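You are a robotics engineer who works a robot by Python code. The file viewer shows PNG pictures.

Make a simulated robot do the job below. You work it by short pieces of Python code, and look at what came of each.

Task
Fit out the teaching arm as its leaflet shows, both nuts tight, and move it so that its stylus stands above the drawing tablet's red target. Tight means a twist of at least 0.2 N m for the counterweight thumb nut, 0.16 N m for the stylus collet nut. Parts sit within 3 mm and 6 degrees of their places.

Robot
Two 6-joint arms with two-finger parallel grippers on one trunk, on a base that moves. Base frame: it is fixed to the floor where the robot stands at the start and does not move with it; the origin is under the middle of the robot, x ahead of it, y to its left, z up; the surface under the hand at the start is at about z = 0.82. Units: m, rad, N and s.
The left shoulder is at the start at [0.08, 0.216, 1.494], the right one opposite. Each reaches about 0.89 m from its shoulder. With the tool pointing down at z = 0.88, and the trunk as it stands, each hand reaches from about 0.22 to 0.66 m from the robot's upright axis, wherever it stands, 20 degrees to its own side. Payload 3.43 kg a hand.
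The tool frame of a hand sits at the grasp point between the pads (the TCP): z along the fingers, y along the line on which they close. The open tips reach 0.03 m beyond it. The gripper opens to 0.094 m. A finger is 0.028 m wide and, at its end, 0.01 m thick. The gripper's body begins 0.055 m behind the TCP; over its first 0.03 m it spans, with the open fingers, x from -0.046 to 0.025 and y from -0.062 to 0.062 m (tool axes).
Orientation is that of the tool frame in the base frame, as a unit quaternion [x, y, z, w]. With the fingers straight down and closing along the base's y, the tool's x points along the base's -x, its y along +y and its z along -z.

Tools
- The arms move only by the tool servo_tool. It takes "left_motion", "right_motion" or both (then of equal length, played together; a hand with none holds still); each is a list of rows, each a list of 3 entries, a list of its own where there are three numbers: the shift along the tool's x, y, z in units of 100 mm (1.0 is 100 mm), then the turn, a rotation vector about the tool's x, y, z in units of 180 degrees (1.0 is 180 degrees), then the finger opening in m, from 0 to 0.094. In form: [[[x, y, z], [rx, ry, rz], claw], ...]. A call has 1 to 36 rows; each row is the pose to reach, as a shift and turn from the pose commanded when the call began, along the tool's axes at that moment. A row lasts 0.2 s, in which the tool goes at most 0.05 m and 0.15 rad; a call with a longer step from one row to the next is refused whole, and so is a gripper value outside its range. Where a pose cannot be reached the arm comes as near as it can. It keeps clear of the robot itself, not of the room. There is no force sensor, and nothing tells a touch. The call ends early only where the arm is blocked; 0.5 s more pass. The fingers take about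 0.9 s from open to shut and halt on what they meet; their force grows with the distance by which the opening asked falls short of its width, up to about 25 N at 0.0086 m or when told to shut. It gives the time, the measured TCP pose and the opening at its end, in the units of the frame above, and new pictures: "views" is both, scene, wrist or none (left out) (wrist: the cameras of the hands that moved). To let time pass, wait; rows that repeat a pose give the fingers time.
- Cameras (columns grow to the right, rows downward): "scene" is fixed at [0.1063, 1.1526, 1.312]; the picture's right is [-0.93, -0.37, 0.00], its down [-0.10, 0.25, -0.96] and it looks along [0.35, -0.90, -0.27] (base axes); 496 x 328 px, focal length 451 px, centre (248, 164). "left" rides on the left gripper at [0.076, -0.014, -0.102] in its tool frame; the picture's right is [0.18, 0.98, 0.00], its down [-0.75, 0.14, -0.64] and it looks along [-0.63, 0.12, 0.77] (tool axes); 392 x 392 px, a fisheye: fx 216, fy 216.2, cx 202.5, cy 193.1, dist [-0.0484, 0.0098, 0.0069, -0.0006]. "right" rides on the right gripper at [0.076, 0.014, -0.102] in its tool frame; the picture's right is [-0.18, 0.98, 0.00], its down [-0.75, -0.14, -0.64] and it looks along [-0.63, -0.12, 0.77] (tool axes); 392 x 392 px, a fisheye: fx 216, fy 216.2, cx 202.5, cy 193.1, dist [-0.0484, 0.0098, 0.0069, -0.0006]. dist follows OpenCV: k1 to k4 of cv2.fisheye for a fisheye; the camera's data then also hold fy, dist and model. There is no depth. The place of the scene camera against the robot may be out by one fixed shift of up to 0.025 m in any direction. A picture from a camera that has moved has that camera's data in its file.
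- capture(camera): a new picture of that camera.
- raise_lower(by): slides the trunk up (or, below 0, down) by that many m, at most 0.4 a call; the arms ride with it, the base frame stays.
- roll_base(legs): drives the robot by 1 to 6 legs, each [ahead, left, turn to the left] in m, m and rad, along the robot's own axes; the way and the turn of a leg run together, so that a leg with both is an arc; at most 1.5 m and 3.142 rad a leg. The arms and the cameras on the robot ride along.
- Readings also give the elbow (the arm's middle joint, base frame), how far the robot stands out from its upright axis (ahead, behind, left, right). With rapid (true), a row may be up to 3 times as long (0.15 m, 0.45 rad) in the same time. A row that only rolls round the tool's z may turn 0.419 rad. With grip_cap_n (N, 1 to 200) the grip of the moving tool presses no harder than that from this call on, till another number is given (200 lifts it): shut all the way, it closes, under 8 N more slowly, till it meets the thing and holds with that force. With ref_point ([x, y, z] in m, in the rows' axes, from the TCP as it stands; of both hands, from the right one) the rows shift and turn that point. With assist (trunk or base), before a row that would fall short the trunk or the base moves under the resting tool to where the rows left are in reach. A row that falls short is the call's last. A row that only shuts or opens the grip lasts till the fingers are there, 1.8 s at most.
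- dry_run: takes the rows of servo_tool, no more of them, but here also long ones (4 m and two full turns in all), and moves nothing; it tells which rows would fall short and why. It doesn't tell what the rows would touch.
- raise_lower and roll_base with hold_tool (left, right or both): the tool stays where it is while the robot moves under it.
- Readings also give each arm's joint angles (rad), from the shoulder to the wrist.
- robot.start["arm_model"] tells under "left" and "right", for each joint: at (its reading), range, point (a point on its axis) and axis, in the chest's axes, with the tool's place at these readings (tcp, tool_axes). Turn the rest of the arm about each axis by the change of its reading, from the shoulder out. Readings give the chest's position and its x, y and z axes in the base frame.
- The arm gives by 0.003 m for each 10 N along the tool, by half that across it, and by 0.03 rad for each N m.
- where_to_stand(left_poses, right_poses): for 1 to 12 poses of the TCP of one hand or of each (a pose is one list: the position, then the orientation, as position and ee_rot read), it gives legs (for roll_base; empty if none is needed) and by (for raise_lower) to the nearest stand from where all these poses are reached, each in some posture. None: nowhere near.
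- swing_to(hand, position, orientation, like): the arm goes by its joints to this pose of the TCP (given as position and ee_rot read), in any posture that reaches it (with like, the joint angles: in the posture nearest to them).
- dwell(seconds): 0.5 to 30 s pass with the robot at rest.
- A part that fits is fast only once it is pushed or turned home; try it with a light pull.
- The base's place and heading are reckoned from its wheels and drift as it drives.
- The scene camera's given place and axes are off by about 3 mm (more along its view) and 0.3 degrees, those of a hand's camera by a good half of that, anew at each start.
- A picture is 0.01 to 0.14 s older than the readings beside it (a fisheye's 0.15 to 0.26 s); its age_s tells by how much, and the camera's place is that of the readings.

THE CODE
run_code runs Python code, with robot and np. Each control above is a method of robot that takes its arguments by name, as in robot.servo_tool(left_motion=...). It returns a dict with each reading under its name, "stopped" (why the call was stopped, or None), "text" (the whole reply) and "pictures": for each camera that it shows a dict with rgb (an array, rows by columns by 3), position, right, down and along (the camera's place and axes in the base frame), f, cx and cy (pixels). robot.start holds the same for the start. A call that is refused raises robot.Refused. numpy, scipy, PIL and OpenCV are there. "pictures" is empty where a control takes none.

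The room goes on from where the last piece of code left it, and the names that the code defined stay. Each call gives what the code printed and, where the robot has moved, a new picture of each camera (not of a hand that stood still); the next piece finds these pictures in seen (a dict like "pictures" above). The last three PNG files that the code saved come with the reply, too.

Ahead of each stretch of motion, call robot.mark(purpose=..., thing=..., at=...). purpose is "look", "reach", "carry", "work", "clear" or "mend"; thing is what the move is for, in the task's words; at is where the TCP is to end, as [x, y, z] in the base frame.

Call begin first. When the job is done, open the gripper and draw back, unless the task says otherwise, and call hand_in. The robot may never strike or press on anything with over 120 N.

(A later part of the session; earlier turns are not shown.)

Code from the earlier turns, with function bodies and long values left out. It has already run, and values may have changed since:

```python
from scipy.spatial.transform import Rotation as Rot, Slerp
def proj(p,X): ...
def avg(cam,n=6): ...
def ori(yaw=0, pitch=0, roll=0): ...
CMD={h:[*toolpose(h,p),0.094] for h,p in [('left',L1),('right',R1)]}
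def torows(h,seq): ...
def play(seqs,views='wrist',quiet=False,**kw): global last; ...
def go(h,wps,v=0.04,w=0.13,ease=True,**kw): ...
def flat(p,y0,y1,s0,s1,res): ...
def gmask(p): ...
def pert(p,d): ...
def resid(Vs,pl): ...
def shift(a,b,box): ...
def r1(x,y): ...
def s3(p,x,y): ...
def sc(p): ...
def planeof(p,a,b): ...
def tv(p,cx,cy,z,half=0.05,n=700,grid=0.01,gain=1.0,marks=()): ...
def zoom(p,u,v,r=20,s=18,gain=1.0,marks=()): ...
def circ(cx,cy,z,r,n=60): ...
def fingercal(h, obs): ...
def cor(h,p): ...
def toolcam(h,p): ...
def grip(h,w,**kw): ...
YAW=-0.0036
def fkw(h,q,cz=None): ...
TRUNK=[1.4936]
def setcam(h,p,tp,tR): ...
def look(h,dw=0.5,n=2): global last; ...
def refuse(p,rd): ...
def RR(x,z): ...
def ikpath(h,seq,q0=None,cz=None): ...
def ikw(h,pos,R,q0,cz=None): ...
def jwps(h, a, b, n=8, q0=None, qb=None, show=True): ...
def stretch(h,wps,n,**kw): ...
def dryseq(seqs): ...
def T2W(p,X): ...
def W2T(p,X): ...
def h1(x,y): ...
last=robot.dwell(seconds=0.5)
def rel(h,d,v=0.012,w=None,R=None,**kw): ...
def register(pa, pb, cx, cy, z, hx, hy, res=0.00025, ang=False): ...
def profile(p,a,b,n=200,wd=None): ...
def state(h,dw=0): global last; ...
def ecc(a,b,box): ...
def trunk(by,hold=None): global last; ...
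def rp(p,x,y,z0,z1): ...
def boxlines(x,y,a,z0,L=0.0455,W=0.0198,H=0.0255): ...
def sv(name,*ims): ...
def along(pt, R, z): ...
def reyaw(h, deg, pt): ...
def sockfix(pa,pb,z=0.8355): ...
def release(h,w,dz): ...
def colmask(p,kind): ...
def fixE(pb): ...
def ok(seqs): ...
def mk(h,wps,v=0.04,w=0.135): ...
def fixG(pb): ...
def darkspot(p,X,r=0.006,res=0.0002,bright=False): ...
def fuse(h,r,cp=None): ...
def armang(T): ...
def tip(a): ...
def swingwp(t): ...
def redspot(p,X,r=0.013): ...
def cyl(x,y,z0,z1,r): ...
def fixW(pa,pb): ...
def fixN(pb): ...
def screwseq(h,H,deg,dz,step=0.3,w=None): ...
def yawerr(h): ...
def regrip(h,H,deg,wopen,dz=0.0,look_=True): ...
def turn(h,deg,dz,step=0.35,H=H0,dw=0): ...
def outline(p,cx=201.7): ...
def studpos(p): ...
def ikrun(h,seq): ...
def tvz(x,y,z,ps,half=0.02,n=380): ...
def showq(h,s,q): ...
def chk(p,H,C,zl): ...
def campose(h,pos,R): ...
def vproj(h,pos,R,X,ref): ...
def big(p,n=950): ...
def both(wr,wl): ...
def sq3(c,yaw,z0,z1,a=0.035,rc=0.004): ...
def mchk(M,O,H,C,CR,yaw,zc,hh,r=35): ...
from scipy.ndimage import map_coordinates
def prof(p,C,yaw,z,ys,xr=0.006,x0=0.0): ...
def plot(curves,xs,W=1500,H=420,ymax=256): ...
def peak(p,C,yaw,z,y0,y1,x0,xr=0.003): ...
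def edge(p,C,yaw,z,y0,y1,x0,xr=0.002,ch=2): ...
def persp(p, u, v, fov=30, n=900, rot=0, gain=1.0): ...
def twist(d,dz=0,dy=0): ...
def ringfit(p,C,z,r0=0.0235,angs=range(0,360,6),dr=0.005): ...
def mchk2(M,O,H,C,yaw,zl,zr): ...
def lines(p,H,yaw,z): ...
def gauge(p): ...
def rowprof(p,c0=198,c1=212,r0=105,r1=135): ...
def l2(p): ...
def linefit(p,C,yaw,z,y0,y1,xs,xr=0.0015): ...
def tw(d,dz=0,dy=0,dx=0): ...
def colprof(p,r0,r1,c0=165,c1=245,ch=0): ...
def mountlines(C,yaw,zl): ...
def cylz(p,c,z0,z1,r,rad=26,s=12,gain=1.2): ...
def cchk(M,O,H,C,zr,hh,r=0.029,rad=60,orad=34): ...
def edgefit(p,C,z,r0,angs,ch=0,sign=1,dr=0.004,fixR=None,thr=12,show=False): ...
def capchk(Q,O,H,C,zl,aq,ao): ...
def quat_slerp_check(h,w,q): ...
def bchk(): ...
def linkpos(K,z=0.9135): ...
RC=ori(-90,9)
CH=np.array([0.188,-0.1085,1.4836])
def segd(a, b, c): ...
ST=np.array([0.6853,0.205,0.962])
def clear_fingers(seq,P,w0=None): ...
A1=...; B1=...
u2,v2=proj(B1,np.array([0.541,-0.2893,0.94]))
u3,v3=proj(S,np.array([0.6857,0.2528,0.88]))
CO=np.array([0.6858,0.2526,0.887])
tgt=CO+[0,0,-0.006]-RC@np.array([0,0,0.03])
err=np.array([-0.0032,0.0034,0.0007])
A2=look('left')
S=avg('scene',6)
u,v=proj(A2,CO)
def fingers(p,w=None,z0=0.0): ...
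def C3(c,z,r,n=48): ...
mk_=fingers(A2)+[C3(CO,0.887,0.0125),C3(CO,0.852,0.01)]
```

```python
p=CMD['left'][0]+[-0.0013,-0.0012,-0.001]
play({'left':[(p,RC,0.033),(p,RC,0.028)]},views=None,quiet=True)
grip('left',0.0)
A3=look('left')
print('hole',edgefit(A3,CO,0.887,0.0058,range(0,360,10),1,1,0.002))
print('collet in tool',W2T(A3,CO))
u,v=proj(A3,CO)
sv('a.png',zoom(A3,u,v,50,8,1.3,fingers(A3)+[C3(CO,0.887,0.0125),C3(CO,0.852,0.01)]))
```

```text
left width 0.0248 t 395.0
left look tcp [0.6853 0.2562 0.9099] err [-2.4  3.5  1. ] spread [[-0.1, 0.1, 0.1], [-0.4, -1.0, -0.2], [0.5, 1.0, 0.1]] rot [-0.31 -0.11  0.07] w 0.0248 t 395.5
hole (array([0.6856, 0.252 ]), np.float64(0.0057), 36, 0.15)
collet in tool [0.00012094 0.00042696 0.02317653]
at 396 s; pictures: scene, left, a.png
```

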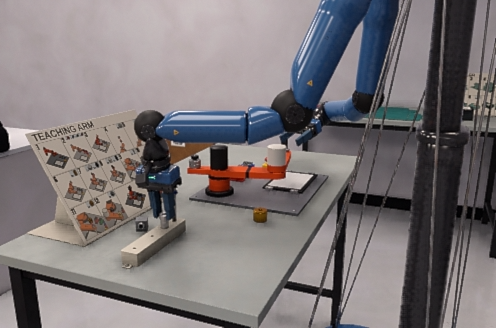

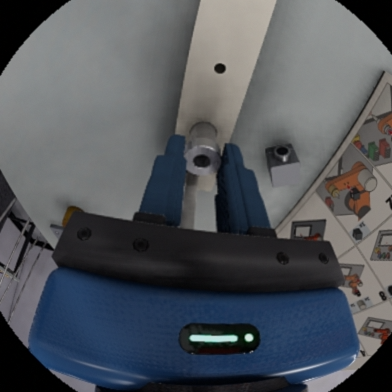

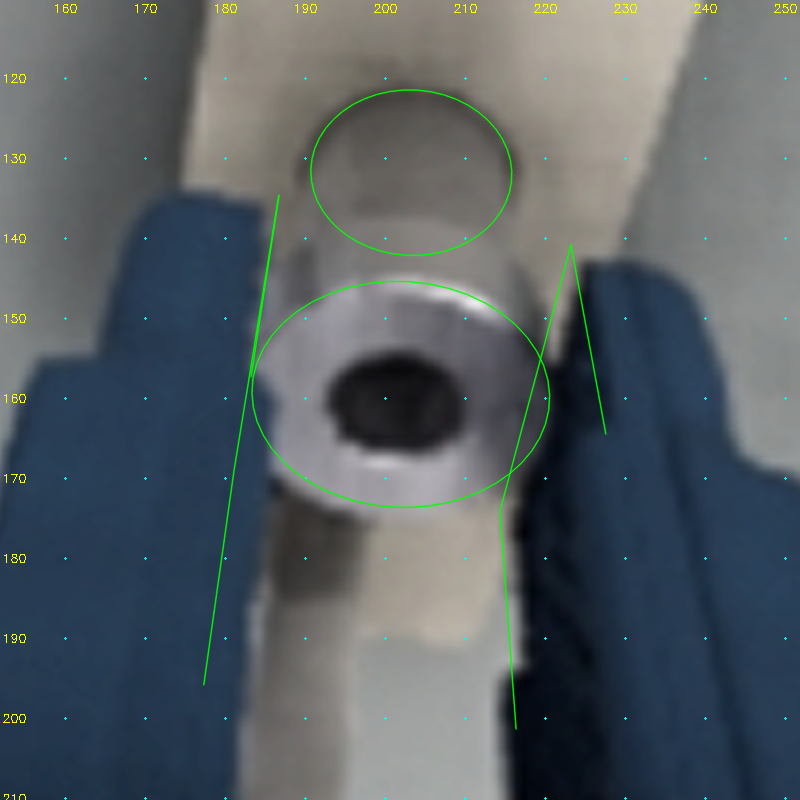

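```python
robot.mark(purpose='carry',thing='silver collet',at=[0.541,-0.289,0.975])
p=CMD['left'][0].copy()
go('left',[(p+[0,0,0.012],RC,0.0,0.008),(p+[0,0,0.045],RC,0.0,0.016)],views=None,quiet=True)
A4=look('left'); S4=avg('scene',8)
HC=W2T(A3,np.array([0.6857,0.2521,0.887])); AXC=A3['R'].T@np.array([0,0,-1.]) if 'R' in A3 else (W2T(A3,np.array([0.6857,0.2521,0.787]))-HC)/0.1
top=T2W(A4,HC); print(HC,AXC,top)
u,v=proj(A4,top); us,vs=proj(S4,top)
mk_=[C3(top,top[2],0.0125),C3(top,top[2]-0.035,0.01),C3(top,top[2]-0.05,0.01)]
sv('a.png',zoom(A4,u,v-12,50,8,1.3,mk_),zoom(S4,us,vs+10,25,16,1.1,mk_))
```

```text
left look tcp [0.6859 0.2552 0.956 ] err [-1.8  2.5  2.1] spread [[-0.3, -1.1, -0.1], [-0.2, -0.3, 0.2], [0.5, 1.5, -0.0]] rot [-0.3  -0.13  0.06] w 0.0248 t 397.6
[-0.00037238  0.00032631  0.02325716] [ 0.16169662 -0.00194061  0.98683861] [0.68626676 0.25108543 0.93315612]
at 398 s; pictures: scene, left, a.png
```

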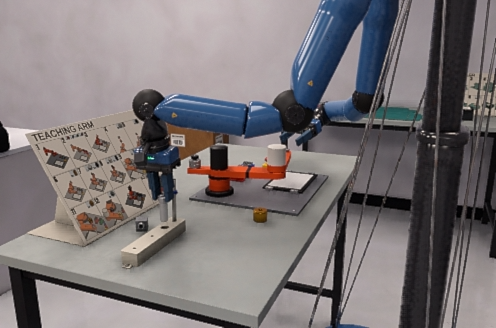

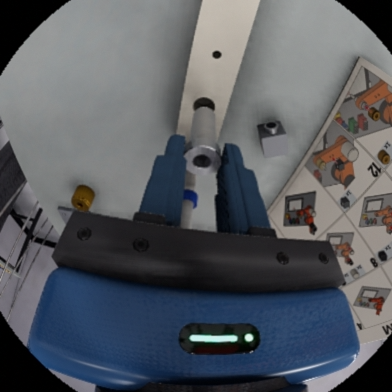

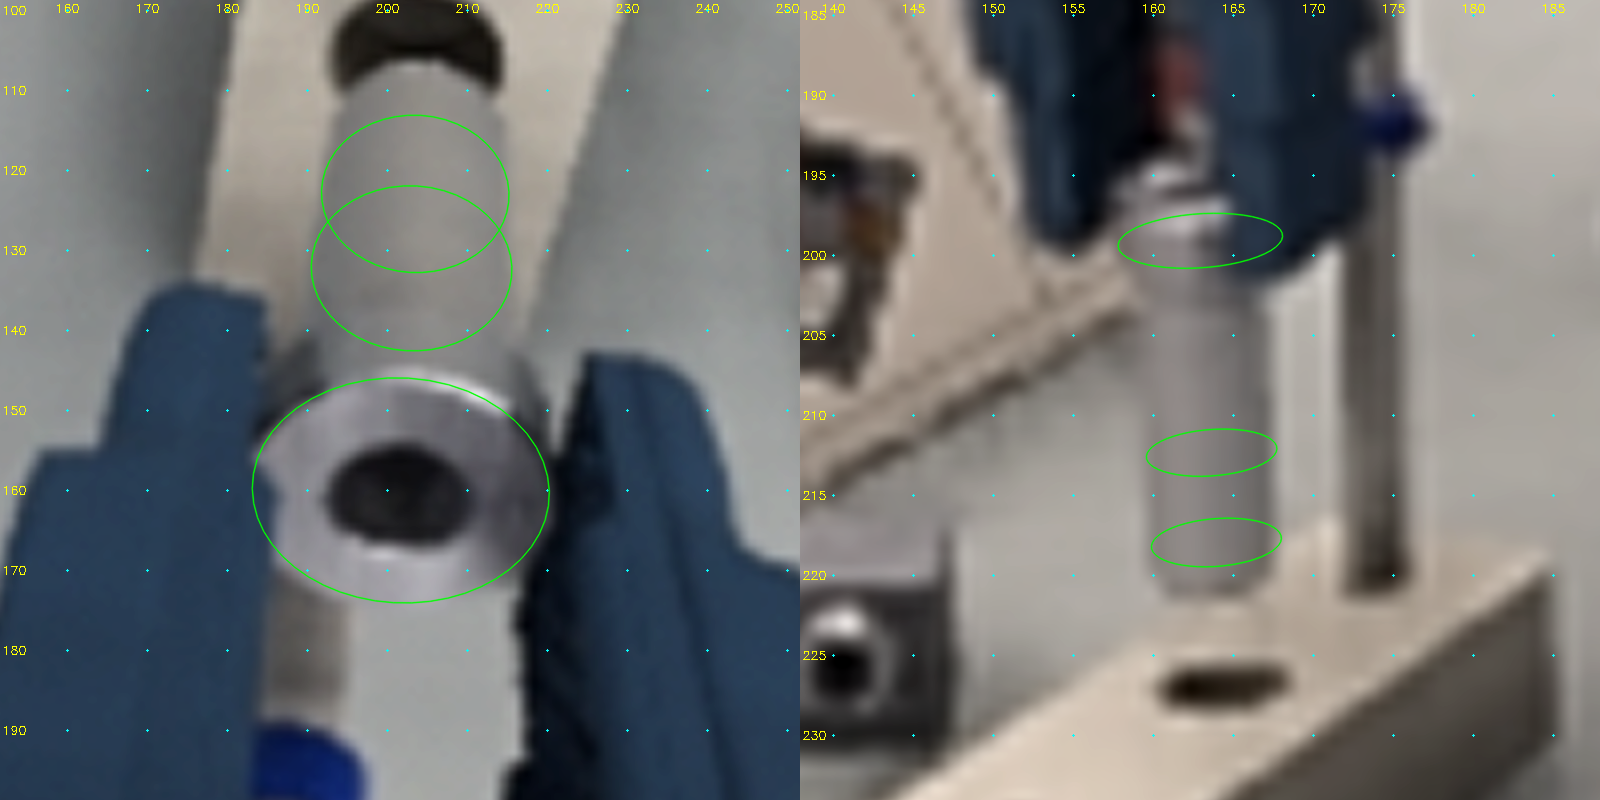

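```python
LC=0.063
TIP=np.array([0.5415,-0.2897,0.943])
for yaw in (0,-10,-20,-30,-40,-50):
    R=ori(yaw,9)
    for zb in (0.951,0.89):
        pos=np.r_[TIP[:2],zb+LC]-R@HC
        r=ikw('left',pos,R,last['left_joint angles']); print(yaw,zb,pos.round(3),np.round(r[0],2),round(r[1],4),np.round(r[2],3))
```

```text
0 0.951 [ 0.537 -0.29   1.037] [-1.03  0.34  0.    1.62 -0.14 -1.87  0.98] 0.0 [ 0.159  0.084 -0.33 ]
0 0.89 [ 0.537 -0.29   0.976] [-1.03  0.3   0.    1.48 -0.14 -1.7   1.01] 0.0 [ 0.154  0.092 -0.334]
-10 0.951 [ 0.537 -0.289  1.037] [-1.02  0.32  0.    1.64 -0.12 -1.86  0.81] 0.0 [ 0.158  0.088 -0.332]
-10 0.89 [ 0.537 -0.289  0.976] [-1.02  0.29  0.    1.5  -0.12 -1.68  0.83] 0.0 [ 0.152  0.097 -0.337]
-20 0.951 [ 0.538 -0.289  1.037] [-1.01  0.31  0.    1.66 -0.1  -1.84  0.63] 0.0 [ 0.157  0.092 -0.334]
-20 0.89 [ 0.538 -0.289  0.976] [-1.01  0.28  0.    1.51 -0.1  -1.67  0.65] 0.0 [ 0.151  0.102 -0.338]
-30 0.951 [ 0.538 -0.288  1.037] [-1.    0.3   0.    1.67 -0.08 -1.84  0.46] 0.0 [ 0.157  0.096 -0.335]
-30 0.89 [ 0.538 -0.288  0.976] [-1.    0.27  0.    1.53 -0.07 -1.66  0.47] 0.0 [ 0.151  0.105 -0.34 ]
-40 0.951 [ 0.538 -0.287  1.037] [-0.99  0.29  0.    1.68 -0.05 -1.83  0.28] 0.0 [ 0.157  0.099 -0.336]
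-40 0.89 [ 0.538 -0.287  0.976] [-0.99  0.26  0.    1.54 -0.04 -1.65  0.28] 0.0 [ 0.151  0.108 -0.34 ]
-50 0.951 [ 0.539 -0.287  1.037] [-0.97  0.29  0.    1.69 -0.02 -1.82  0.1 ] 0.0 [ 0.158  0.101 -0.336]
-50 0.89 [ 0.539 -0.287  0.976] [-0.97  0.26  0.    1.54 -0.02 -1.64  0.1 ] 0.0 [ 0.152  0.11  -0.341]
at 398 s; pictures: none, as the robot has not moved
```

```python
def carry_wps(yaw,pitch=9,w=0.0):
    R=ori(yaw,pitch); pos=np.r_[TIP[:2],0.953+LC]-R@HC
    return [((0.665,0.258,0.972),ori(-88,11),w,0.025),((0.625,0.235,1.0),ori(-78,14),w),((0.605,0.10,1.03),ori(-55,16),w),((0.60,-0.12,1.05),ori(-30,16),w),(pos+[0.012,0.04,0.012],ori(yaw,pitch+1),w),(pos,R,w,0.02)]
for yaw in (0,-20,-50):
    s=mk('left',carry_wps(yaw)); print(yaw,len(s),ok({'left':s}))
print(last['left_elbow'] if 'left_elbow' in last else [k for k in last])
```

```text
19 left hand would fall short: row 18, 19 (row 18: the arm would meet the robot's body; short by 0.014 m and 0.0 rad; no clear posture reaches the last pose from here; it does with the base -0.071 m ahead and 0.071 to the left; it does with the tool turned by [-0.262, 0.0, -0.035] rad about the base axes; with assist the robot looks for a place from which the rows are in reach)
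0 19 False
19 left hand would fall short: row 19 (row 19: the arm would meet the robot's body; short by 0.008 m and 0.0 rad; no clear posture reaches the last pose from here; it does with the base -0.071 m ahead and 0.071 to the left; it does with the tool turned by [-0.244, 0.087, -0.035] rad about the base axes; with assist the robot looks for a place from which the rows are in reach)
-20 19 False
-50 19 True
[0.3927, 0.1624, 1.143]
at 398 s; pictures: scene
```

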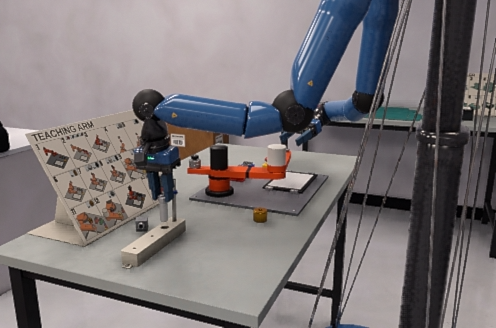

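```python
def test(h,poses):
    t=robot.dry_run(**{h+'_motion':torows(h,poses)})['text']; return 'every row' in t,t
for yaw in (-30,-40,-50,-60,-70):
    R=ori(yaw,9); res=[]
    for d in ((0,0),(-0.006,-0.006),(-0.012,-0.012),(-0.02,-0.02)):
        base=[(np.array([0.605,0.10,1.03]),ori(-55,16),0.0),(np.array([0.60,-0.12,1.05]),ori(-50,16),0.0)]
        ps=[(np.r_[TIP[:2]+d,zb+LC]-R@HC,R,0.0) for zb in (0.955,0.92,0.875)]
        o,t=test('left',base+ps); res.append(o if o else t[t.find('row'):t.find('row')+14])
    print(yaw,res)
```

```text
-30 ['row 3, 4, 5 (r', 'row 3, 4, 5 (r', 'row 3, 4, 5 (r', 'row 3, 4, 5 (r']
-40 [True, 'row 3, 4, 5 (r', 'row 3, 4, 5 (r', 'row 3, 4, 5 (r']
-50 [True, True, 'row 3, 4, 5 (r', 'row 3, 4, 5 (r']
-60 [True, True, 'row 3, 4 (row ', 'row 3, 4, 5 (r']
-70 [True, True, True, 'row 3, 4, 5 (r']
at 398 s; pictures: scene
```

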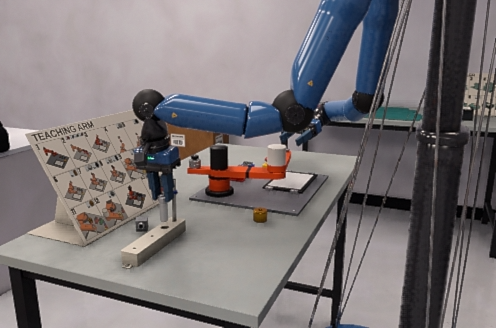

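```python
need={'collet hi':((0.537,-0.29,1.04),ori(0,9)),'collet lo':((0.537,-0.29,0.97),ori(0,9)),
'sty pick':((0.675,0.205,0.965),ori(0,30)),'sty up':((0.675,0.205,1.01),ori(0,30)),'sty hi':((0.53,-0.29,1.11),ori(0,30)),'sty lo':((0.53,-0.29,0.99),ori(0,30)),
'nut pick':((0.506,0.05,0.86),ori(0,0)),'nut hi':((0.5415,-0.29,1.035),ori(0,0)),'nut lo':((0.548,-0.295,0.975),ori(0,0)),
'cube pick':((0.775,0.221,0.865),ori(26,10)),'cube place':((0.533,-0.22,0.98),ori(7,10))}
print(CH,YAW,TRUNK)
for d in ((0,0),(0,-0.05),(0,-0.08),(-0.02,-0.06),(-0.03,-0.08),(0,-0.11)):
    print('shift',d)
    for k,(p,R) in need.items():
        r=ikw('left',np.array(p)-[d[0],d[1],0],R,[-0.5,0.3,0,1.5,0,-1.7,0.5])
        print('   %-11s'%k,np.round(r[0],2),round(r[1],3),'elbow r %.3f'%np.hypot(*r[2][:2]))
print(last['text'][-900:])
```

```text
[ 0.188  -0.1085  1.4836] -0.004197145628834582 [1.4836]
shift (0, 0)
   collet hi   [-1.03  0.34  0.    1.63 -0.14 -1.88  0.98] 0.0 elbow r 0.179
   collet lo   [-1.03  0.3   0.    1.46 -0.14 -1.68  1.01] 0.0 elbow r 0.179
   sty pick    [ 0.32 -0.1   0.    1.86  0.16 -1.26 -0.32] 0.0 elbow r 0.230
   sty up      [ 0.32 -0.08  0.    1.98  0.16 -1.4  -0.3 ] 0.0 elbow r 0.234
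   sty hi      [-1.19  0.29  0.    1.85 -0.51 -1.89  0.97] 0.0 elbow r 0.158
   sty lo      [-1.19  0.2   0.    1.58 -0.48 -1.57  1.14] 0.0 elbow r 0.166
   nut pick    [-0.23 -0.29  0.    1.79  0.   -1.49  0.24] 0.0 elbow r 0.232
   nut hi      [-0.96  0.39  0.    1.54  0.   -1.93  0.97] 0.0 elbow r 0.192
   nut lo      [-0.96  0.38  0.    1.36  0.   -1.74  0.96] 0.0 elbow r 0.193
   cube pick   [ 0.21  0.42  0.    0.95 -0.05 -1.2   0.26] 0.0 elbow r 0.361
   cube place  [-0.96  0.14  0.    1.71 -0.16 -1.77  1.05] 0.0 elbow r 0.194
shift (0, -0.05)
   collet hi   [-0.97  0.23  0.    1.79 -0.14 -1.92  0.92] 0.0 elbow r 0.188
   collet lo   [-0.97  0.18  0.    1.62 -0.13 -1.72  0.95] 0.0 elbow r 0.190
   sty pick    [ 0.46 -0.05  0.    1.81  0.23 -1.29 -0.47] 0.0 elbow r 0.244
   sty up      [ 0.46 -0.03  0.    1.93  0.22 -1.42 -0.43] 0.0 elbow r 0.249
   sty hi      [-1.14  0.18  0.    2.01 -0.5  -1.91  0.9 ] 0.0 elbow r 0.174
   sty lo      [-1.14  0.08  0.    1.74 -0.47 -1.58  1.08] 0.0 elbow r 0.190
   nut pick    [-0.02 -0.31  0.    1.8   0.   -1.49  0.03] 0.0 elbow r 0.217
   nut hi      [-0.9   0.28  0.    1.71  0.   -1.99  0.9 ] 0.0 elbow r 0.197
   nut lo      [-0.9   0.27  0.    1.53  0.   -1.8   0.9 ] 0.0 elbow r 0.198
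   cube pick   [ 0.31  0.47  0.    0.86 -0.03 -1.16  0.16] 0.0 elbow r 0.384
   cube place  [-0.88  0.03  0.    1.84 -0.15 -1.78  0.97] 0.0 elbow r 0.210
shift (0, -0.08)
   collet hi   [-0.93  0.16  0.    1.88 -0.14 -1.94  0.88] 0.0 elbow r 0.196
   collet lo   [-0.93  0.12  0.    1.71 -0.13 -1.73  0.9 ] 0.0 elbow r 0.199
   sty pick    [ 0.54 -0.01  0.    1.76  0.26 -1.3  -0.54] 0.0 elbow r 0.257
   sty up      [ 0.54  0.01  0.    1.89  0.26 -1.44 -0.5 ] 0.0 elbow r 0.262
   sty hi      [-1.1   0.11  0.    2.1  -0.49 -1.91  0.87] 0.0 elbow r 0.187
   sty lo      [-1.1   0.    0.    1.83 -0.46 -1.58  1.04] 0.0 elbow r 0.206
   nut pick    [ 0.1  -0.31  0.    1.8   0.   -1.49 -0.1 ] 0.0 elbow r 0.208
   nut hi      [-0.86  0.22  0.    1.79  0.   -2.01  0.86] 0.001 elbow r 0.202
   nut lo      [-0.85  0.2   0.    1.62  0.   -1.82  0.86] 0.0 elbow r 0.202
   cube pick   [ 0.36  0.51  0.    0.79 -0.02 -1.13  0.1 ] 0.0 elbow r 0.401
   cube place  [-0.83 -0.03  0.    1.91 -0.14 -1.78  0.92] 0.0 elbow r 0.219
shift (-0.02, -0.06)
   collet hi   [-0.92  0.24  0.    1.78 -0.13 -1.92  0.87] 0.0 elbow r 0.194
   collet lo   [-0.92  0.19  0.    1.61 -0.13 -1.71  0.9 ] 0.0 elbow r 0.195
   sty pick    [ 0.46  0.01  0.    1.74  0.23 -1.28 -0.47] 0.0 elbow r 0.262
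   sty up      [ 0.46  0.03  0.    1.86  0.22 -1.42 -0.44] 0.0 elbow r 0.267
   sty hi      [-1.08  0.18  0.    2.01 -0.48 -1.89  0.86] 0.0 elbow r 0.180
   sty lo      [-1.08  0.08  0.    1.74 -0.46 -1.56  1.03] 0.0 elbow r 0.193
   nut pick    [ 0.02 -0.26  0.    1.76  0.   -1.5  -0.01] 0.0 elbow r 0.216
   nut hi      [-0.85  0.29  0.    1.69  0.   -1.98  0.86] 0.0 elbow r 0.204
   nut lo      [-0.85  0.28  0.    1.51  0.   -1.79  0.85] 0.0 elbow r 0.204
   cube pick   [ 0.32  0.58  0.    0.68 -0.03 -1.08  0.15] 0.0 elbow r 0.412
   cube place  [-0.82  0.05  0.    1.82 -0.14 -1.77  0.92] 0.0 elbow r 0.211
shift (-0.03, -0.08)
   collet hi   [-0.87  0.21  0.    1.81 -0.13 -1.92  0.82] 0.0 elbow r 0.200
   collet lo   [-0.87  0.17  0.    1.64 -0.12 -1.71  0.85] 0.0 elbow r 0.201
   sty pick    [ 0.5   0.06  0.    1.68  0.25 -1.28 -0.5 ] 0.0 elbow r 0.277
   sty up      [ 0.5   0.08  0.    1.8   0.24 -1.42 -0.47] 0.0 elbow r 0.282
   sty hi      [-1.03  0.15  0.    2.05 -0.47 -1.88  0.82] 0.0 elbow r 0.187
   sty lo      [-1.03  0.04  0.    1.78 -0.44 -1.54  0.98] 0.0 elbow r 0.202
   nut pick    [ 0.09 -0.23  0.    1.74  0.   -1.51 -0.09] 0.0 elbow r 0.214
   nut hi      [-0.8   0.27  0.    1.72  0.   -1.99  0.81] 0.0 elbow r 0.210
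   nut lo      [-0.8   0.26  0.    1.54  0.   -1.8   0.8 ] 0.0 elbow r 0.209
   cube pick   [ 0.34  0.69  0.    0.47 -0.02 -0.99  0.12] 0.0 elbow r 0.443
   cube place  [-0.77  0.03  0.    1.85 -0.14 -1.76  0.86] 0.0 elbow r 0.215
shift (0, -0.11)
   collet hi   [-0.88  0.1   0.    1.96 -0.13 -1.95  0.83] 0.0 elbow r 0.203
   collet lo   [-0.88  0.05  0.    1.79 -0.12 -1.74  0.86] 0.0 elbow r 0.208
   sty pick    [ 0.6   0.03  0.    1.72  0.3  -1.32 -0.61] 0.0 elbow r 0.272
   sty up      [ 0.6   0.05  0.    1.84  0.29 -1.45 -0.57] 0.0 elbow r 0.277
   sty hi      [-1.06  0.04  0.    2.18 -0.48 -1.91  0.83] 0.0 elbow r 0.199
   sty lo      [-1.06 -0.07  0.    1.91 -0.45 -1.56  1.  ] 0.0 elbow r 0.222
   nut pick    [ 0.22 -0.3   0.    1.79 -0.   -1.49 -0.22] 0.0 elbow r 0.200
   nut hi      [-0.81  0.15  0.    1.87  0.   -2.01  0.81] 0.005 elbow r 0.207
   nut lo      [-0.8   0.14  0.    1.7   0.   -1.84  0.81] 0.0 elbow r 0.207
   cube pick   [ 0.42  0.57  0.    0.69 -0.01 -1.09  0.04] 0.0 elbow r 0.421
   cube place  [-0.76 -0.09  0.    1.97 -0.14 -1.77  0.86] 0.0 elbow r 0.228
time_s: 397.6
left_position: [0.6856, 0.2541, 0.9559]
left_ee_rot: [0.704, 0.705, -0.057, 0.059]
left_width: 0.0248
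left_joint angles: [0.414, 0.281, 0.0, 1.447, 0.154, -1.789, -1.951]
left_elbow: [0.3927, 0.1624, 1.143]
right_position: [0.5523, -0.4369, 0.9529]
right_ee_rot: [0.709, 0.43, 0.479, -0.287]
right_width: 0.0702
right_joint angles: [0.955, -0.002, 0.0, 1.403, 1.08, -1.932, 1.213]
right_elbow: [0.287, -0.3543, 1.1197]
trunk travel left (down, up): [-0.815, 0.025]
robot x, y, heading: [0.189, -0.106, -0.005]
stands out: [0.547, 0.358, 0.487, 0.554]
chest position: [0.1874, -0.1076, 1.4841]
chest axes: [[1.0, -0.0037, -0.0002], [0.0037, 1.0, 0.0], [0.0002, 0.0, 1.0]]
at 398 s; pictures: none, as the robot has not moved
```

```python
for yaw in (-110,-130,-140,-150,-165,-180):
    R=ori(yaw,9); res=[]
    r=ikw('left',np.r_[TIP[:2],0.955+LC]-R@HC,R,[-0.5,0.3,0,1.5,0,-1.7,-1.0])
    for d in ((0,0),(-0.01,-0.01),(-0.02,-0.02),(0.01,0.01)):
        base=[(np.array([0.61,0.10,1.02]),ori(-90,16),0.0),(np.array([0.60,-0.12,1.04]),ori(-110,14),0.0)]
        ps=[(np.r_[TIP[:2]+d,zb+LC]-R@HC,R,0.0) for zb in (0.955,0.92,0.875)]
        o,t=test('left',base+ps); res.append(o if o else t[t.find('row'):t.find('row')+50])
    print(yaw,np.round(r[0],2),'%.3f'%np.hypot(*r[2][:2]),res)
```

```text
-110 [-0.9   0.34  0.    1.64  0.14 -1.88 -0.97] 0.199 [True, True, True, True]
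-130 [-0.89  0.37  0.    1.59  0.16 -1.92 -1.32] 0.203 [True, True, True, True]
-140 [-0.89  0.38  0.    1.56  0.17 -1.94 -1.49] 0.205 [True, True, True, True]
-150 [-0.89  0.4   0.    1.54  0.17 -1.96 -1.66] 0.206 [True, True, True, True]
-165 [-0.89  0.42  0.    1.5   0.16 -1.98 -1.92] 0.207 [True, True, True, True]
-180 [-0.9   0.45  0.    1.46  0.14 -2.   -2.18] 0.209 ['row 3 (row 3: joint 5 at its end (1 is at the shou', 'row 3 (row 3: joint 5 at its end (1 is at the shou', True, 'row 3 (row 3: joint 5 at its end (1 is at the shou']
at 398 s; pictures: scene
```

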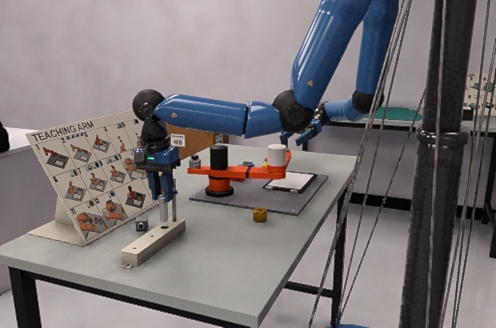

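```python
RT=ori(-148,9); pos=np.r_[TIP[:2],0.954+LC]-RT@HC
wps=[((0.66,0.256,0.972),ori(-90,11),0.0,0.025),((0.622,0.232,0.995),ori(-90,14),0.0),((0.612,0.10,1.02),ori(-98,16),0.0),((0.603,-0.13,1.042),ori(-122,14),0.0),(pos+[0.02,0.035,0.006],ori(-144,10),0.0),(pos,RT,0.0,0.02)]
s=mk('left',wps); print(len(s),clear_fingers(s,ST).min())
for p,R,w in s: print((p+R@(HC+AXC*LC)).round(3),end=' ')
if ok({'left':s}):
    play({'left':s},views=None)
    A5=look('left'); B5=look('right',0)
    top=T2W(A5,HC); bot=T2W(A5,HC+AXC*LC); print(top,bot)
    mk_=[C3(bot,bot[2],0.01),C3(TIP,0.943,0.0153),C3(TIP,0.943,0.01),C3(top,top[2],0.0125)]
    u,v=proj(A5,bot); u2,v2=proj(B5,bot)
    sv('a.png',zoom(A5,u,v+10,45,10,1.2,mk_),zoom(B5,u2,v2-15,45,10,1.0,mk_))
```

```text
19 0.03246761523933919
[0.681 0.249 0.873] [0.662 0.246 0.885] [0.636 0.229 0.901] [0.621 0.198 0.914] [0.617 0.16  0.921] [0.613 0.121 0.929] [0.61  0.082 0.935] [0.608 0.044 0.939] [0.605 0.006 0.943] [ 0.603 -0.032  0.946] [ 0.601 -0.07   0.95 ] [ 0.599 -0.108  0.954] [ 0.594 -0.145  0.957] [ 0.584 -0.18   0.958] [ 0.573 -0.216  0.959] [ 0.562 -0.248  0.959] [ 0.553 -0.27   0.958] [ 0.545 -0.284  0.955] [ 0.542 -0.289  0.954] 19 left hand would fall short: row 6, 7, 8, 9, 10, 11, 12, 13, 14 (row 6: joint 5 at its end (1 is at the shoulder); short by 0.039 m and 0.052 rad; another posture of the arm reaches the last pose; with assist the robot looks for a place from which the rows are in reach)
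at 398 s; pictures: scene
```

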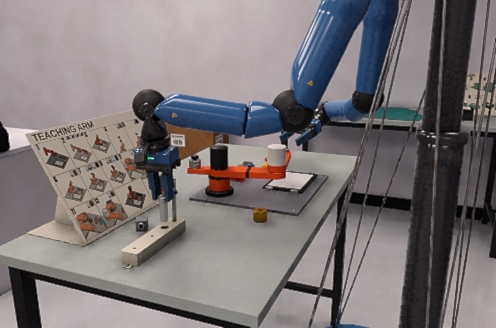

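```python
def lean(R,deg,hd=0):
    ax=np.array([np.sin(np.radians(hd)),-np.cos(np.radians(hd)),0]); return Rot.from_rotvec(ax*np.radians(deg)).as_matrix()@R
wps=[((0.66,0.256,0.972),lean(ori(-90,9),3,10),0.0,0.025),((0.622,0.232,0.992),lean(ori(-90,9),9,10),0.0),((0.612,0.10,1.012),lean(ori(-100,9),17,0),0.0),((0.598,-0.11,1.036),lean(ori(-122,9),15,-30),0.0),(pos+[0.02,0.04,0.005],lean(ori(-143,9),4,-45),0.0),(pos,RT,0.0,0.02)]
s=mk('left',wps); print(len(s),clear_fingers(s,ST).min())
for p,R,w in s: print((p+R@(HC+AXC*LC)).round(3),end=' ')
if ok({'left':s}):
    play({'left':s},views=None)
    A5=look('left'); B5=look('right',0)
    top=T2W(A5,HC); bot=T2W(A5,HC+AXC*LC); print(top,bot)
    mk_=[C3(bot,bot[2],0.01),C3(TIP,0.943,0.0153),C3(TIP,0.943,0.01),C3(top,top[2],0.0125)]
    u,v=proj(A5,bot); u2,v2=proj(B5,bot)
    sv('a.png',zoom(A5,u,v+10,45,10,1.2,mk_),zoom(B5,u2,v2-15,45,10,1.0,mk_))
```

```text
19 0.03283408928273806
[0.682 0.25  0.873] [0.666 0.25  0.885] [0.646 0.237 0.9  ] [0.636 0.207 0.911] [0.636 0.168 0.917] [0.636 0.129 0.924] [0.636 0.09  0.93 ] [0.633 0.049 0.935] [0.629 0.008 0.939] [ 0.625 -0.032  0.943] [ 0.621 -0.073  0.947] [ 0.616 -0.113  0.952] [ 0.606 -0.15   0.954] [ 0.592 -0.186  0.956] [ 0.578 -0.222  0.957] [ 0.566 -0.252  0.958] [ 0.555 -0.271  0.957] [ 0.545 -0.284  0.955] [ 0.542 -0.289  0.954] left t 401.9 cmd [ 0.5447 -0.2873  1.0399] err cam mm [1.  1.3 0.5] err read [1.  1.3 0.5] rot deg [-0.25 -0.12  0.05] w 0.0248 q [-0.887, 0.394, 0.0, 1.546, 0.166, -1.951, -1.63] chest z 1.4841
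left look tcp [ 0.5454 -0.2857  1.0401] err [0.7 1.6 0.2] spread [[0.4, -0.3, 0.3], [-1.5, -0.8, 0.3], [1.1, 1.0, -0.6]] rot [-0.18 -0.17  0.04] w 0.0248 t 402.4
right look tcp [ 0.5518 -0.4375  0.9536] err [ 1.8 -2.5 -1.4] spread [[0.2, 0.3, -0.9], [-1.2, -0.2, 0.8], [0.9, -0.2, 0.1]] rot [-0.15 -0.17  0.24] w 0.0702 t 402.4
[ 0.54224759 -0.28818763  1.01717711] [ 0.54265244 -0.28809924  0.95417847]
at 402 s; pictures: scene, left, a.png
```

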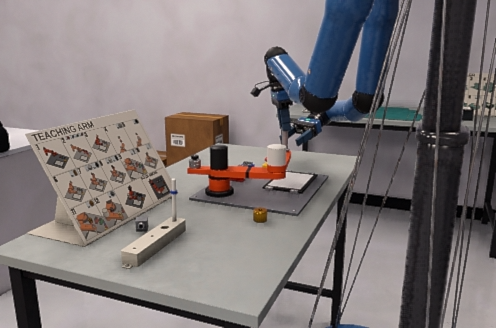

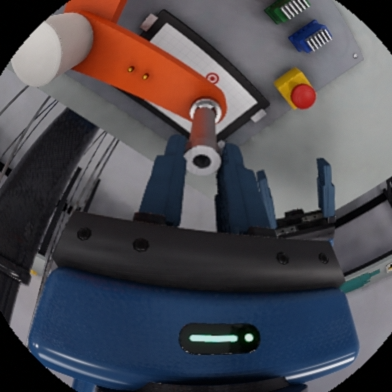

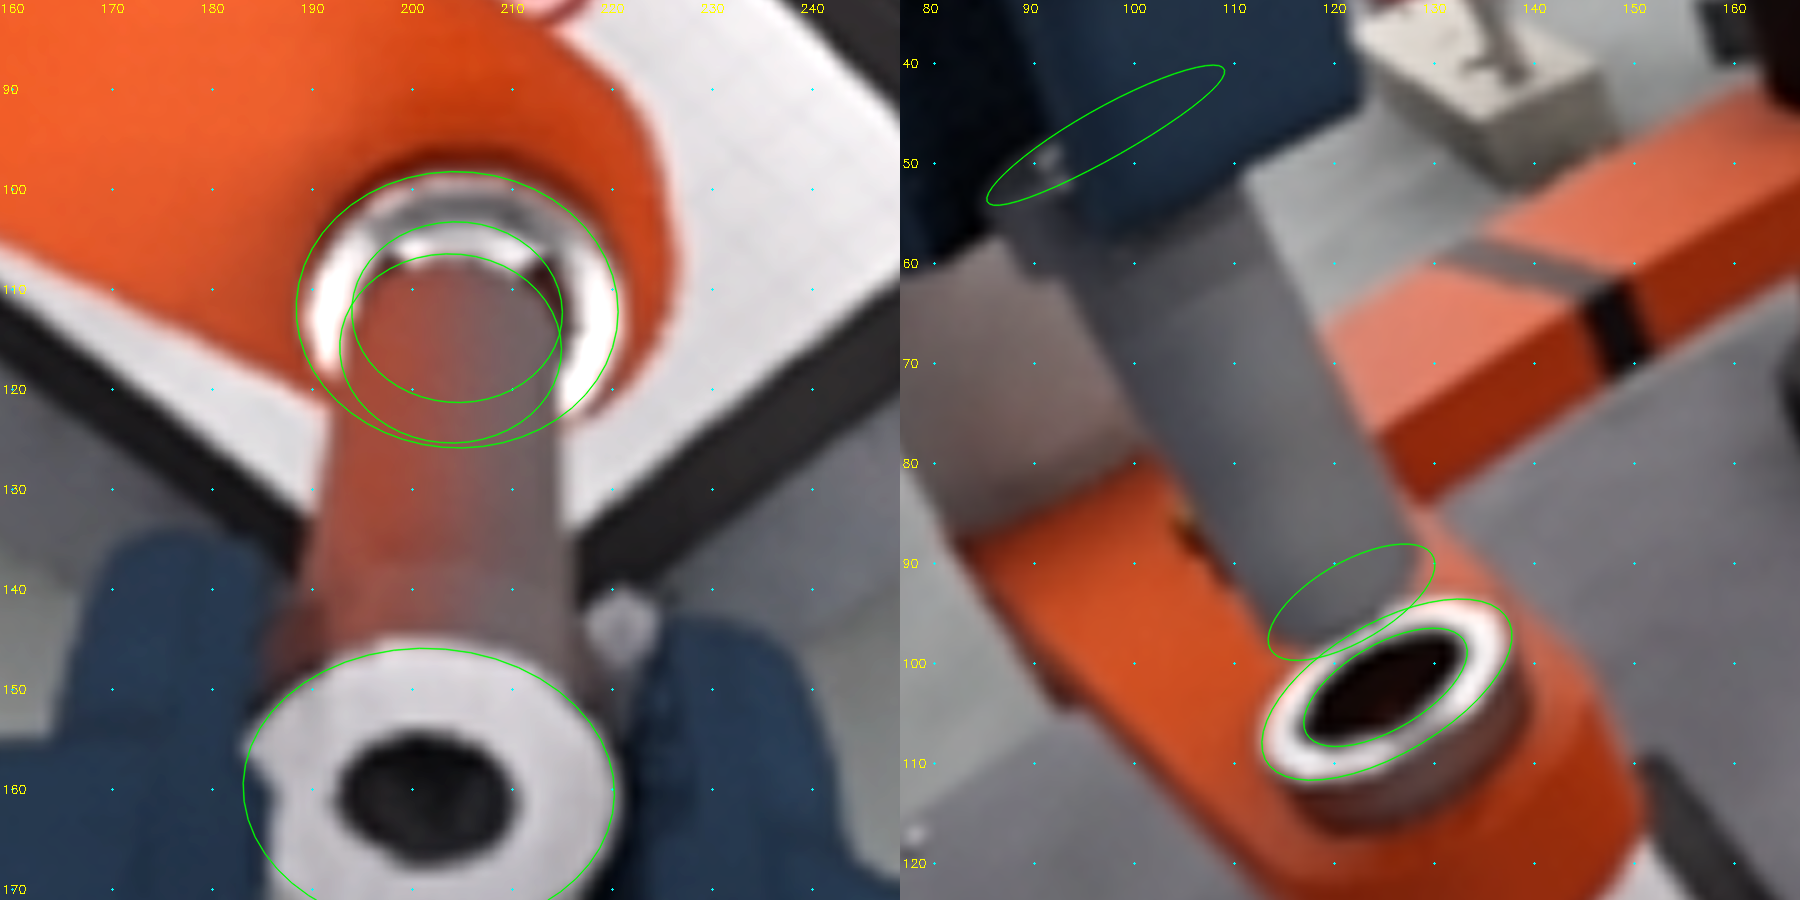

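```python
def sil(p,c,z,r,dr=0.003,lin=True):
    c=np.array(c[:2],float); d=c-p['position'][:2]; D=np.linalg.norm(d); e=np.array([d[1],-d[0]])/D   # e: to the right of the view
    g=p['rgb'].astype(float); out=[]
    for sg in (-1,1):
        ss=sg*np.arange(r-dr,r+dr,0.00005); X=np.c_[c[0]+e[0]*ss,c[1]+e[1]*ss,np.full(len(ss),z)]
        uv=proj(p,X); col=np.stack([map_coordinates(g[...,k],[uv[:,1],uv[:,0]],order=3) for k in range(3)],1)
        gr=np.linalg.norm(np.gradient(col,axis=0),axis=1)*20; i=np.argmax(gr); 
        lo=i
        while lo>0 and gr[lo]>0.6*gr[i]: lo-=1
        hi=i
        while hi<len(gr)-1 and gr[hi]>0.6*gr[i]: hi+=1
        w=gr[lo:hi+1]-0.6*gr[i]; w=np.maximum(w,0); out.append(((ss[lo:hi+1]*w).sum()/w.sum(),gr[i]))
    return (out[0][0]+out[1][0])/2,(out[1][0]-out[0][0])/2*np.sqrt(1-r*r/D/D),min(out[0][1],out[1][1]),e
def silrep(p,c,zs,r,dr=0.003):
    for z in zs:
        o,rr,q,e=sil(p,c,z,r,dr); print('  z %.3f off %.2f r %.2f q %.0f'%(z,o*1e3,rr*1e3,q))
    print('  e',e.round(3))
print('left collet'); silrep(A5,TIP,np.arange(0.962,1.005,0.005),0.01)
print('left ring'); silrep(A5,TIP,(0.943,0.941),0.0153)
print('right collet'); silrep(B5,TIP,np.arange(0.957,1.005,0.005),0.01)
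print('right ring'); silrep(B5,TIP,(0.943,0.941,0.939,0.937),0.0153)
print('ring in',edgefit(B5,TIP,0.943,0.0098,range(0,360,10),2,1,0.003))
print('ring out L',edgefit(A5,TIP,0.943,0.0153,list(range(-70,0,5))+list(range(70,140,5)),2,-1,0.003))
sv('a.png',tv(A5,TIP[0],TIP[1],0.943,0.025,700,0.01,1.0,[(TIP[0],TIP[1],0.0153),(TIP[0],TIP[1],0.01)]),tv(B5,TIP[0],TIP[1],0.943,0.025,700,0.01,1.0,[(TIP[0],TIP[1],0.0153),(TIP[0],TIP[1],0.01)]))
```

```text
left collet
  z 0.962 off 0.91 r 10.06 q 87
  z 0.967 off 0.65 r 9.92 q 99
  z 0.972 off 0.76 r 10.01 q 86
  z 0.977 off -0.78 r 11.60 q 108
  z 0.982 off 0.36 r 10.73 q 62
  z 0.987 off 0.71 r 10.75 q 66
  z 0.992 off 0.10 r 11.13 q 21
  z 0.997 off -1.21 r 9.81 q 26
  z 1.002 off -0.07 r 8.64 q 87
  e [-0.655  0.756]
left ring
  z 0.943 off -0.80 r 14.75 q 122
  z 0.941 off -1.00 r 14.66 q 125
  e [-0.655  0.756]
right collet
  z 0.957 off 0.85 r 9.49 q 45
  z 0.962 off 1.51 r 10.34 q 45
  z 0.967 off 0.38 r 10.69 q 46
  z 0.972 off -0.38 r 11.04 q 26
  z 0.977 off 0.81 r 9.71 q 38
  z 0.982 off 0.62 r 9.76 q 25
  z 0.987 off 0.61 r 9.74 q 21
  z 0.992 off 0.73 r 9.80 q 41
  z 0.997 off 0.61 r 9.73 q 49
  z 1.002 off 0.55 r 9.77 q 48
  e [ 1.   -0.03]
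right ring
  z 0.943 off -0.28 r 14.56 q 99
  z 0.941 off -0.17 r 14.21 q 97
  z 0.939 off -0.03 r 13.41 q 86
  z 0.937 off -0.15 r 12.77 q 67
  e [ 1.   -0.03]
ring in (array([ 0.5412, -0.2896]), np.float64(0.01), 36, 0.25)
ring out L (array([ 0.5422, -0.2903]), np.float64(0.0147), 28, 0.18)
at 402 s; pictures: a.png
```

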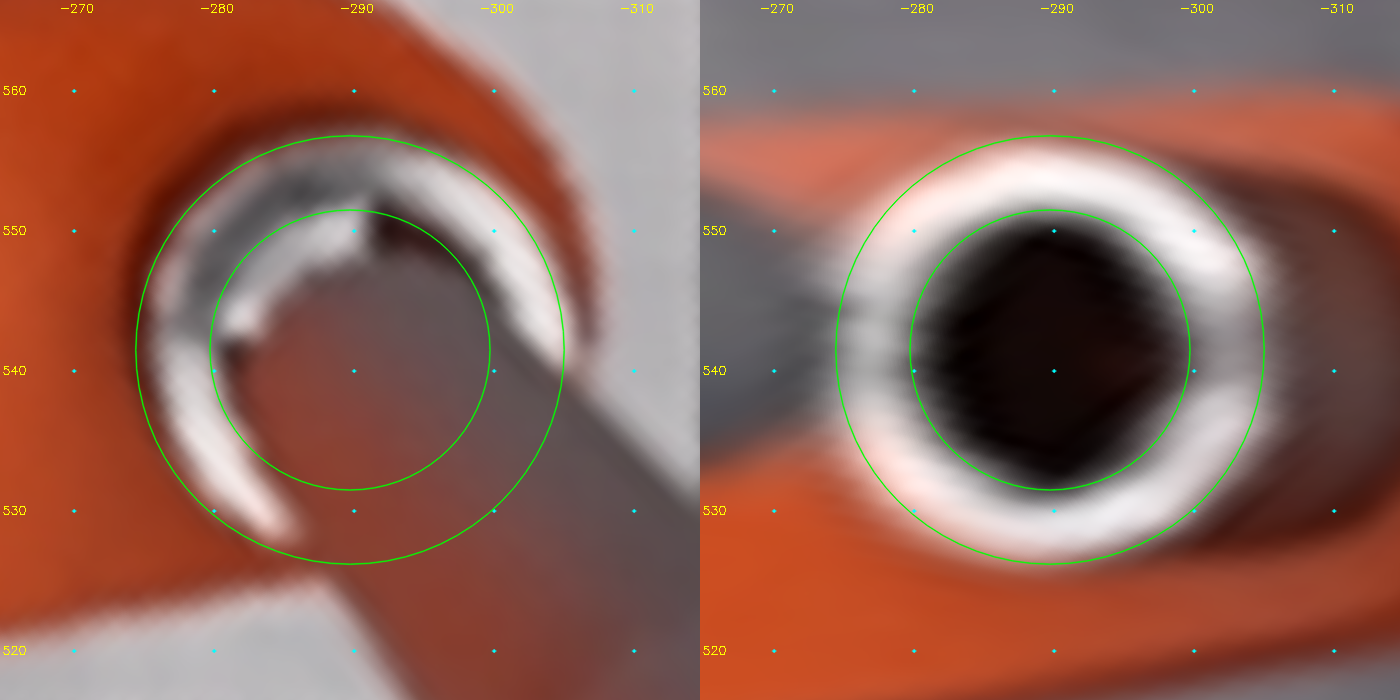

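```python
rel('left',[-0.001,-0.0028,-0.0085],v=0.006)
def colchk(name='a.png'):
    A=look('left'); B=look('right',0)
    top=T2W(A,HC); bot=T2W(A,HC+AXC*LC); print(top.round(4),bot.round(4))
    zs=np.arange(bot[2]+0.008,bot[2]+0.05,0.004)
    print('left collet'); silrep(A,TIP,zs[:6],0.01,0.0025)
    print('left ring'); silrep(A,TIP,(0.943,0.941),0.0148)
    print('right collet'); silrep(B,TIP,zs,0.0098,0.0025)
    print('right ring'); silrep(B,TIP,(0.943,0.941),0.0148)
    u,v=proj(A,TIP); u2,v2=proj(B,TIP)
    sv(name,zoom(A,u,v+10,35,12,1.2),zoom(B,u2,v2-12,35,12,1.0))
    return A,B
A6,B6=colchk()
```

```text
left look tcp [ 0.5429 -0.2876  1.0315] err [-0.8  2.5  0.1] spread [[-0.4, 1.0, 0.1], [-0.7, -0.6, -0.0], [1.1, -0.4, -0.1]] rot [-0.12 -0.17  0.08] w 0.0248 t 403.9
right look tcp [ 0.5518 -0.4375  0.9536] err [ 1.8 -2.5 -1.4] spread [[0.2, 0.4, -0.9], [-1.2, -0.2, 0.8], [0.9, -0.1, 0.2]] rot [-0.14 -0.16  0.26] w 0.0702 t 403.9
[ 0.5398 -0.29    1.0086] [ 0.5402 -0.2899  0.9456]
left collet
  z 0.954 off 0.51 r 10.23 q 134
  z 0.958 off 1.00 r 9.71 q 136
  z 0.962 off 1.49 r 10.06 q 44
  z 0.966 off 0.73 r 9.74 q 92
  z 0.970 off 1.08 r 9.73 q 100
  z 0.974 off 1.05 r 9.73 q 104
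  e [-0.656  0.754]
left ring
  z 0.943 off -0.37 r 14.35 q 161
  z 0.941 off -0.36 r 14.43 q 166
  e [-0.656  0.754]
right collet
  z 0.954 off -0.91 r 9.77 q 44
  z 0.958 off -0.99 r 9.64 q 42
  z 0.962 off 0.49 r 11.23 q 49
  z 0.966 off -0.03 r 10.75 q 44
  z 0.970 off -0.79 r 10.26 q 44
  z 0.974 off -1.27 r 10.05 q 43
  z 0.978 off -1.18 r 9.87 q 33
  z 0.982 off -1.29 r 9.96 q 25
  z 0.986 off -1.26 r 9.77 q 13
  z 0.990 off -1.29 r 9.90 q 30
  z 0.994 off -1.34 r 9.78 q 38
  e [ 1.   -0.03]
right ring
  z 0.943 off -0.34 r 14.57 q 90
  z 0.941 off -0.23 r 14.18 q 90
  e [ 1.   -0.03]
at 404 s; pictures: scene, left, a.png
```

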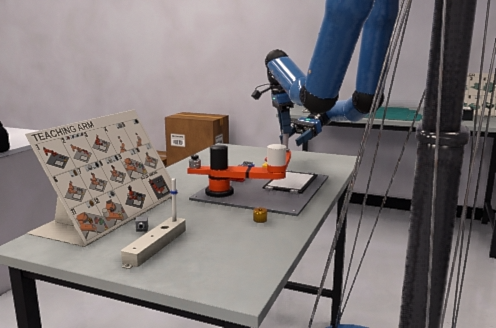

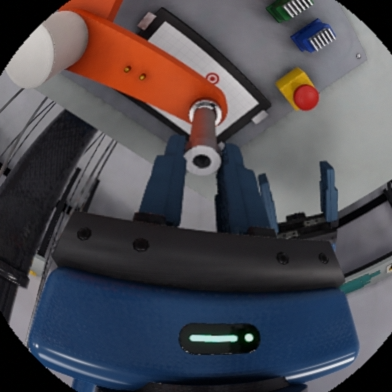

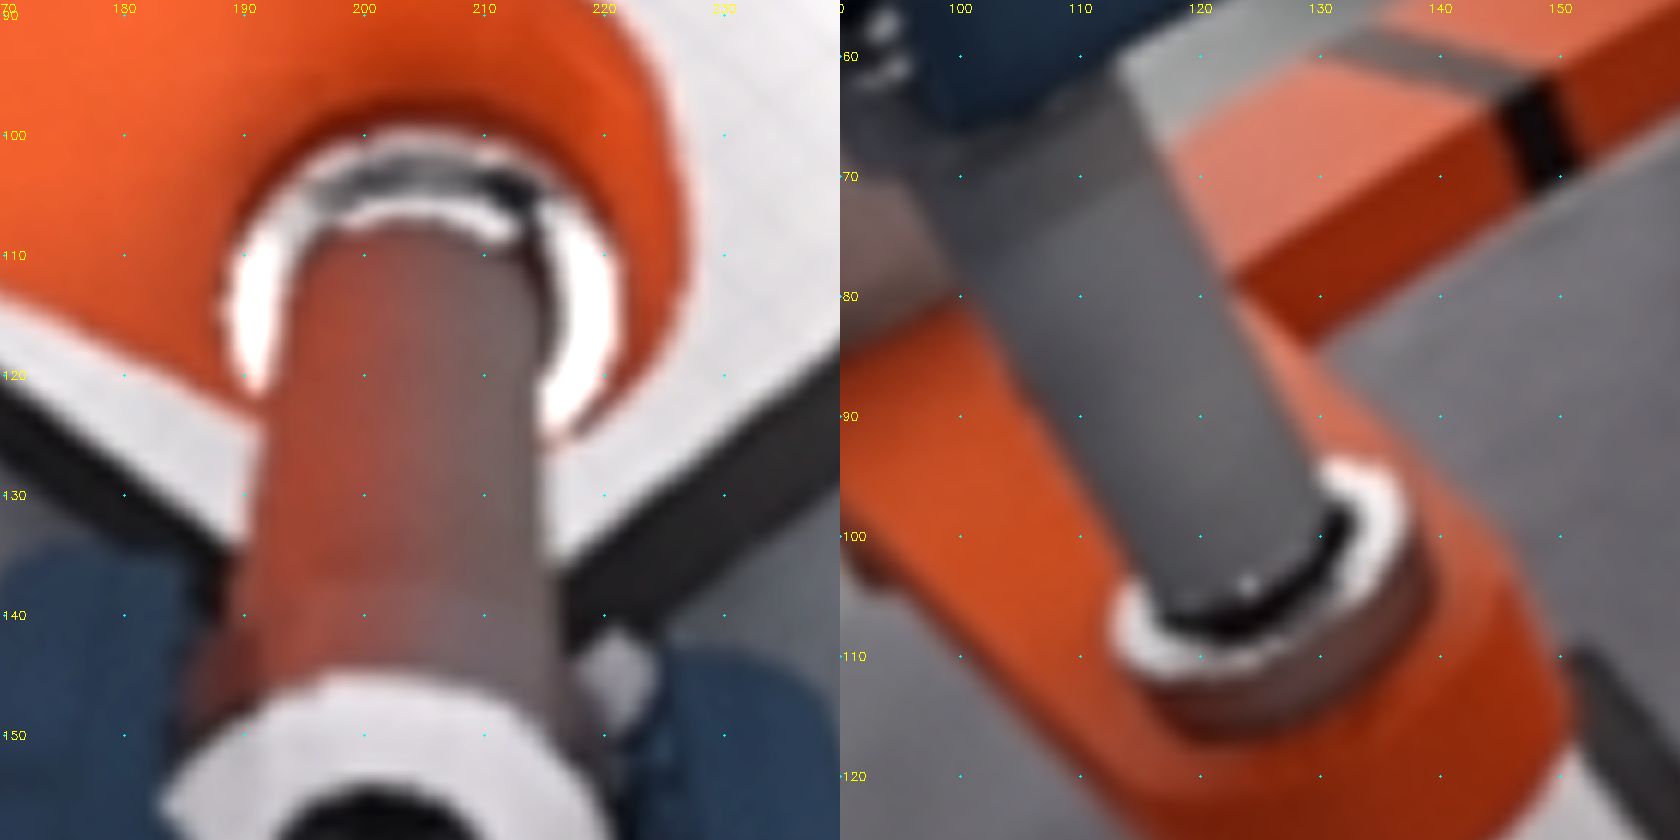

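```python
p=CMD['left'][0].copy()
play({'left':[(p+[0.0007,-0.0013,-0.0007],RT,0.0),(p+[0.0007,-0.0013,-0.003],RT,0.0),(p+[0.0007,-0.0013,-0.006],RT,0.0),(p+[0.0007,-0.0013,-0.008],RT,0.0)]},views=None,quiet=True)
A7,B7=colchk()
```

```text
left look tcp [ 0.5446 -0.2883  1.0284] err [0.1 3.1 5. ] spread [[-0.8, 0.5, -0.5], [-0.4, -1.6, -1.0], [1.1, 1.2, 1.5]] rot [-0.44 -0.25  0.01] w 0.0248 t 405.4
right look tcp [ 0.5508 -0.4372  0.9539] err [ 0.8 -2.2 -1.1] spread [[0.4, 0.4, -0.5], [0.2, -1.1, -0.1], [-0.5, 0.8, 0.6]] rot [-0.18 -0.19  0.27] w 0.0702 t 405.4
[ 0.5414 -0.2909  1.0055] [ 0.5419 -0.2911  0.9425]
left collet
  z 0.950 off -0.92 r 9.93 q 178
  z 0.954 off -1.01 r 9.78 q 175
  z 0.958 off -0.99 r 9.54 q 125
  z 0.962 off -1.28 r 9.83 q 75
  z 0.966 off -0.90 r 9.83 q 102
  z 0.970 off -1.09 r 9.95 q 90
  e [-0.646  0.763]
left ring
  z 0.943 off -0.70 r 14.78 q 150
  z 0.941 off -0.70 r 14.86 q 145
  e [-0.646  0.763]
right collet
  z 0.950 off -0.10 r 9.77 q 40
  z 0.954 off -0.17 r 9.73 q 44
  z 0.958 off -0.17 r 9.79 q 46
  z 0.962 off 0.65 r 10.67 q 53
  z 0.966 off 0.06 r 10.33 q 49
  z 0.970 off -0.73 r 10.90 q 48
  z 0.974 off -0.63 r 10.29 q 34
  z 0.978 off -0.24 r 9.88 q 42
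  z 0.982 off -0.30 r 9.82 q 24
  z 0.986 off -0.14 r 9.81 q 28
  z 0.990 off -0.28 r 9.76 q 46
  e [ 0.999 -0.034]
right ring
  z 0.943 off -0.42 r 14.84 q 112
  z 0.941 off -0.33 r 14.26 q 107
  e [ 0.999 -0.034]
at 405 s; pictures: scene, left, a.png
```

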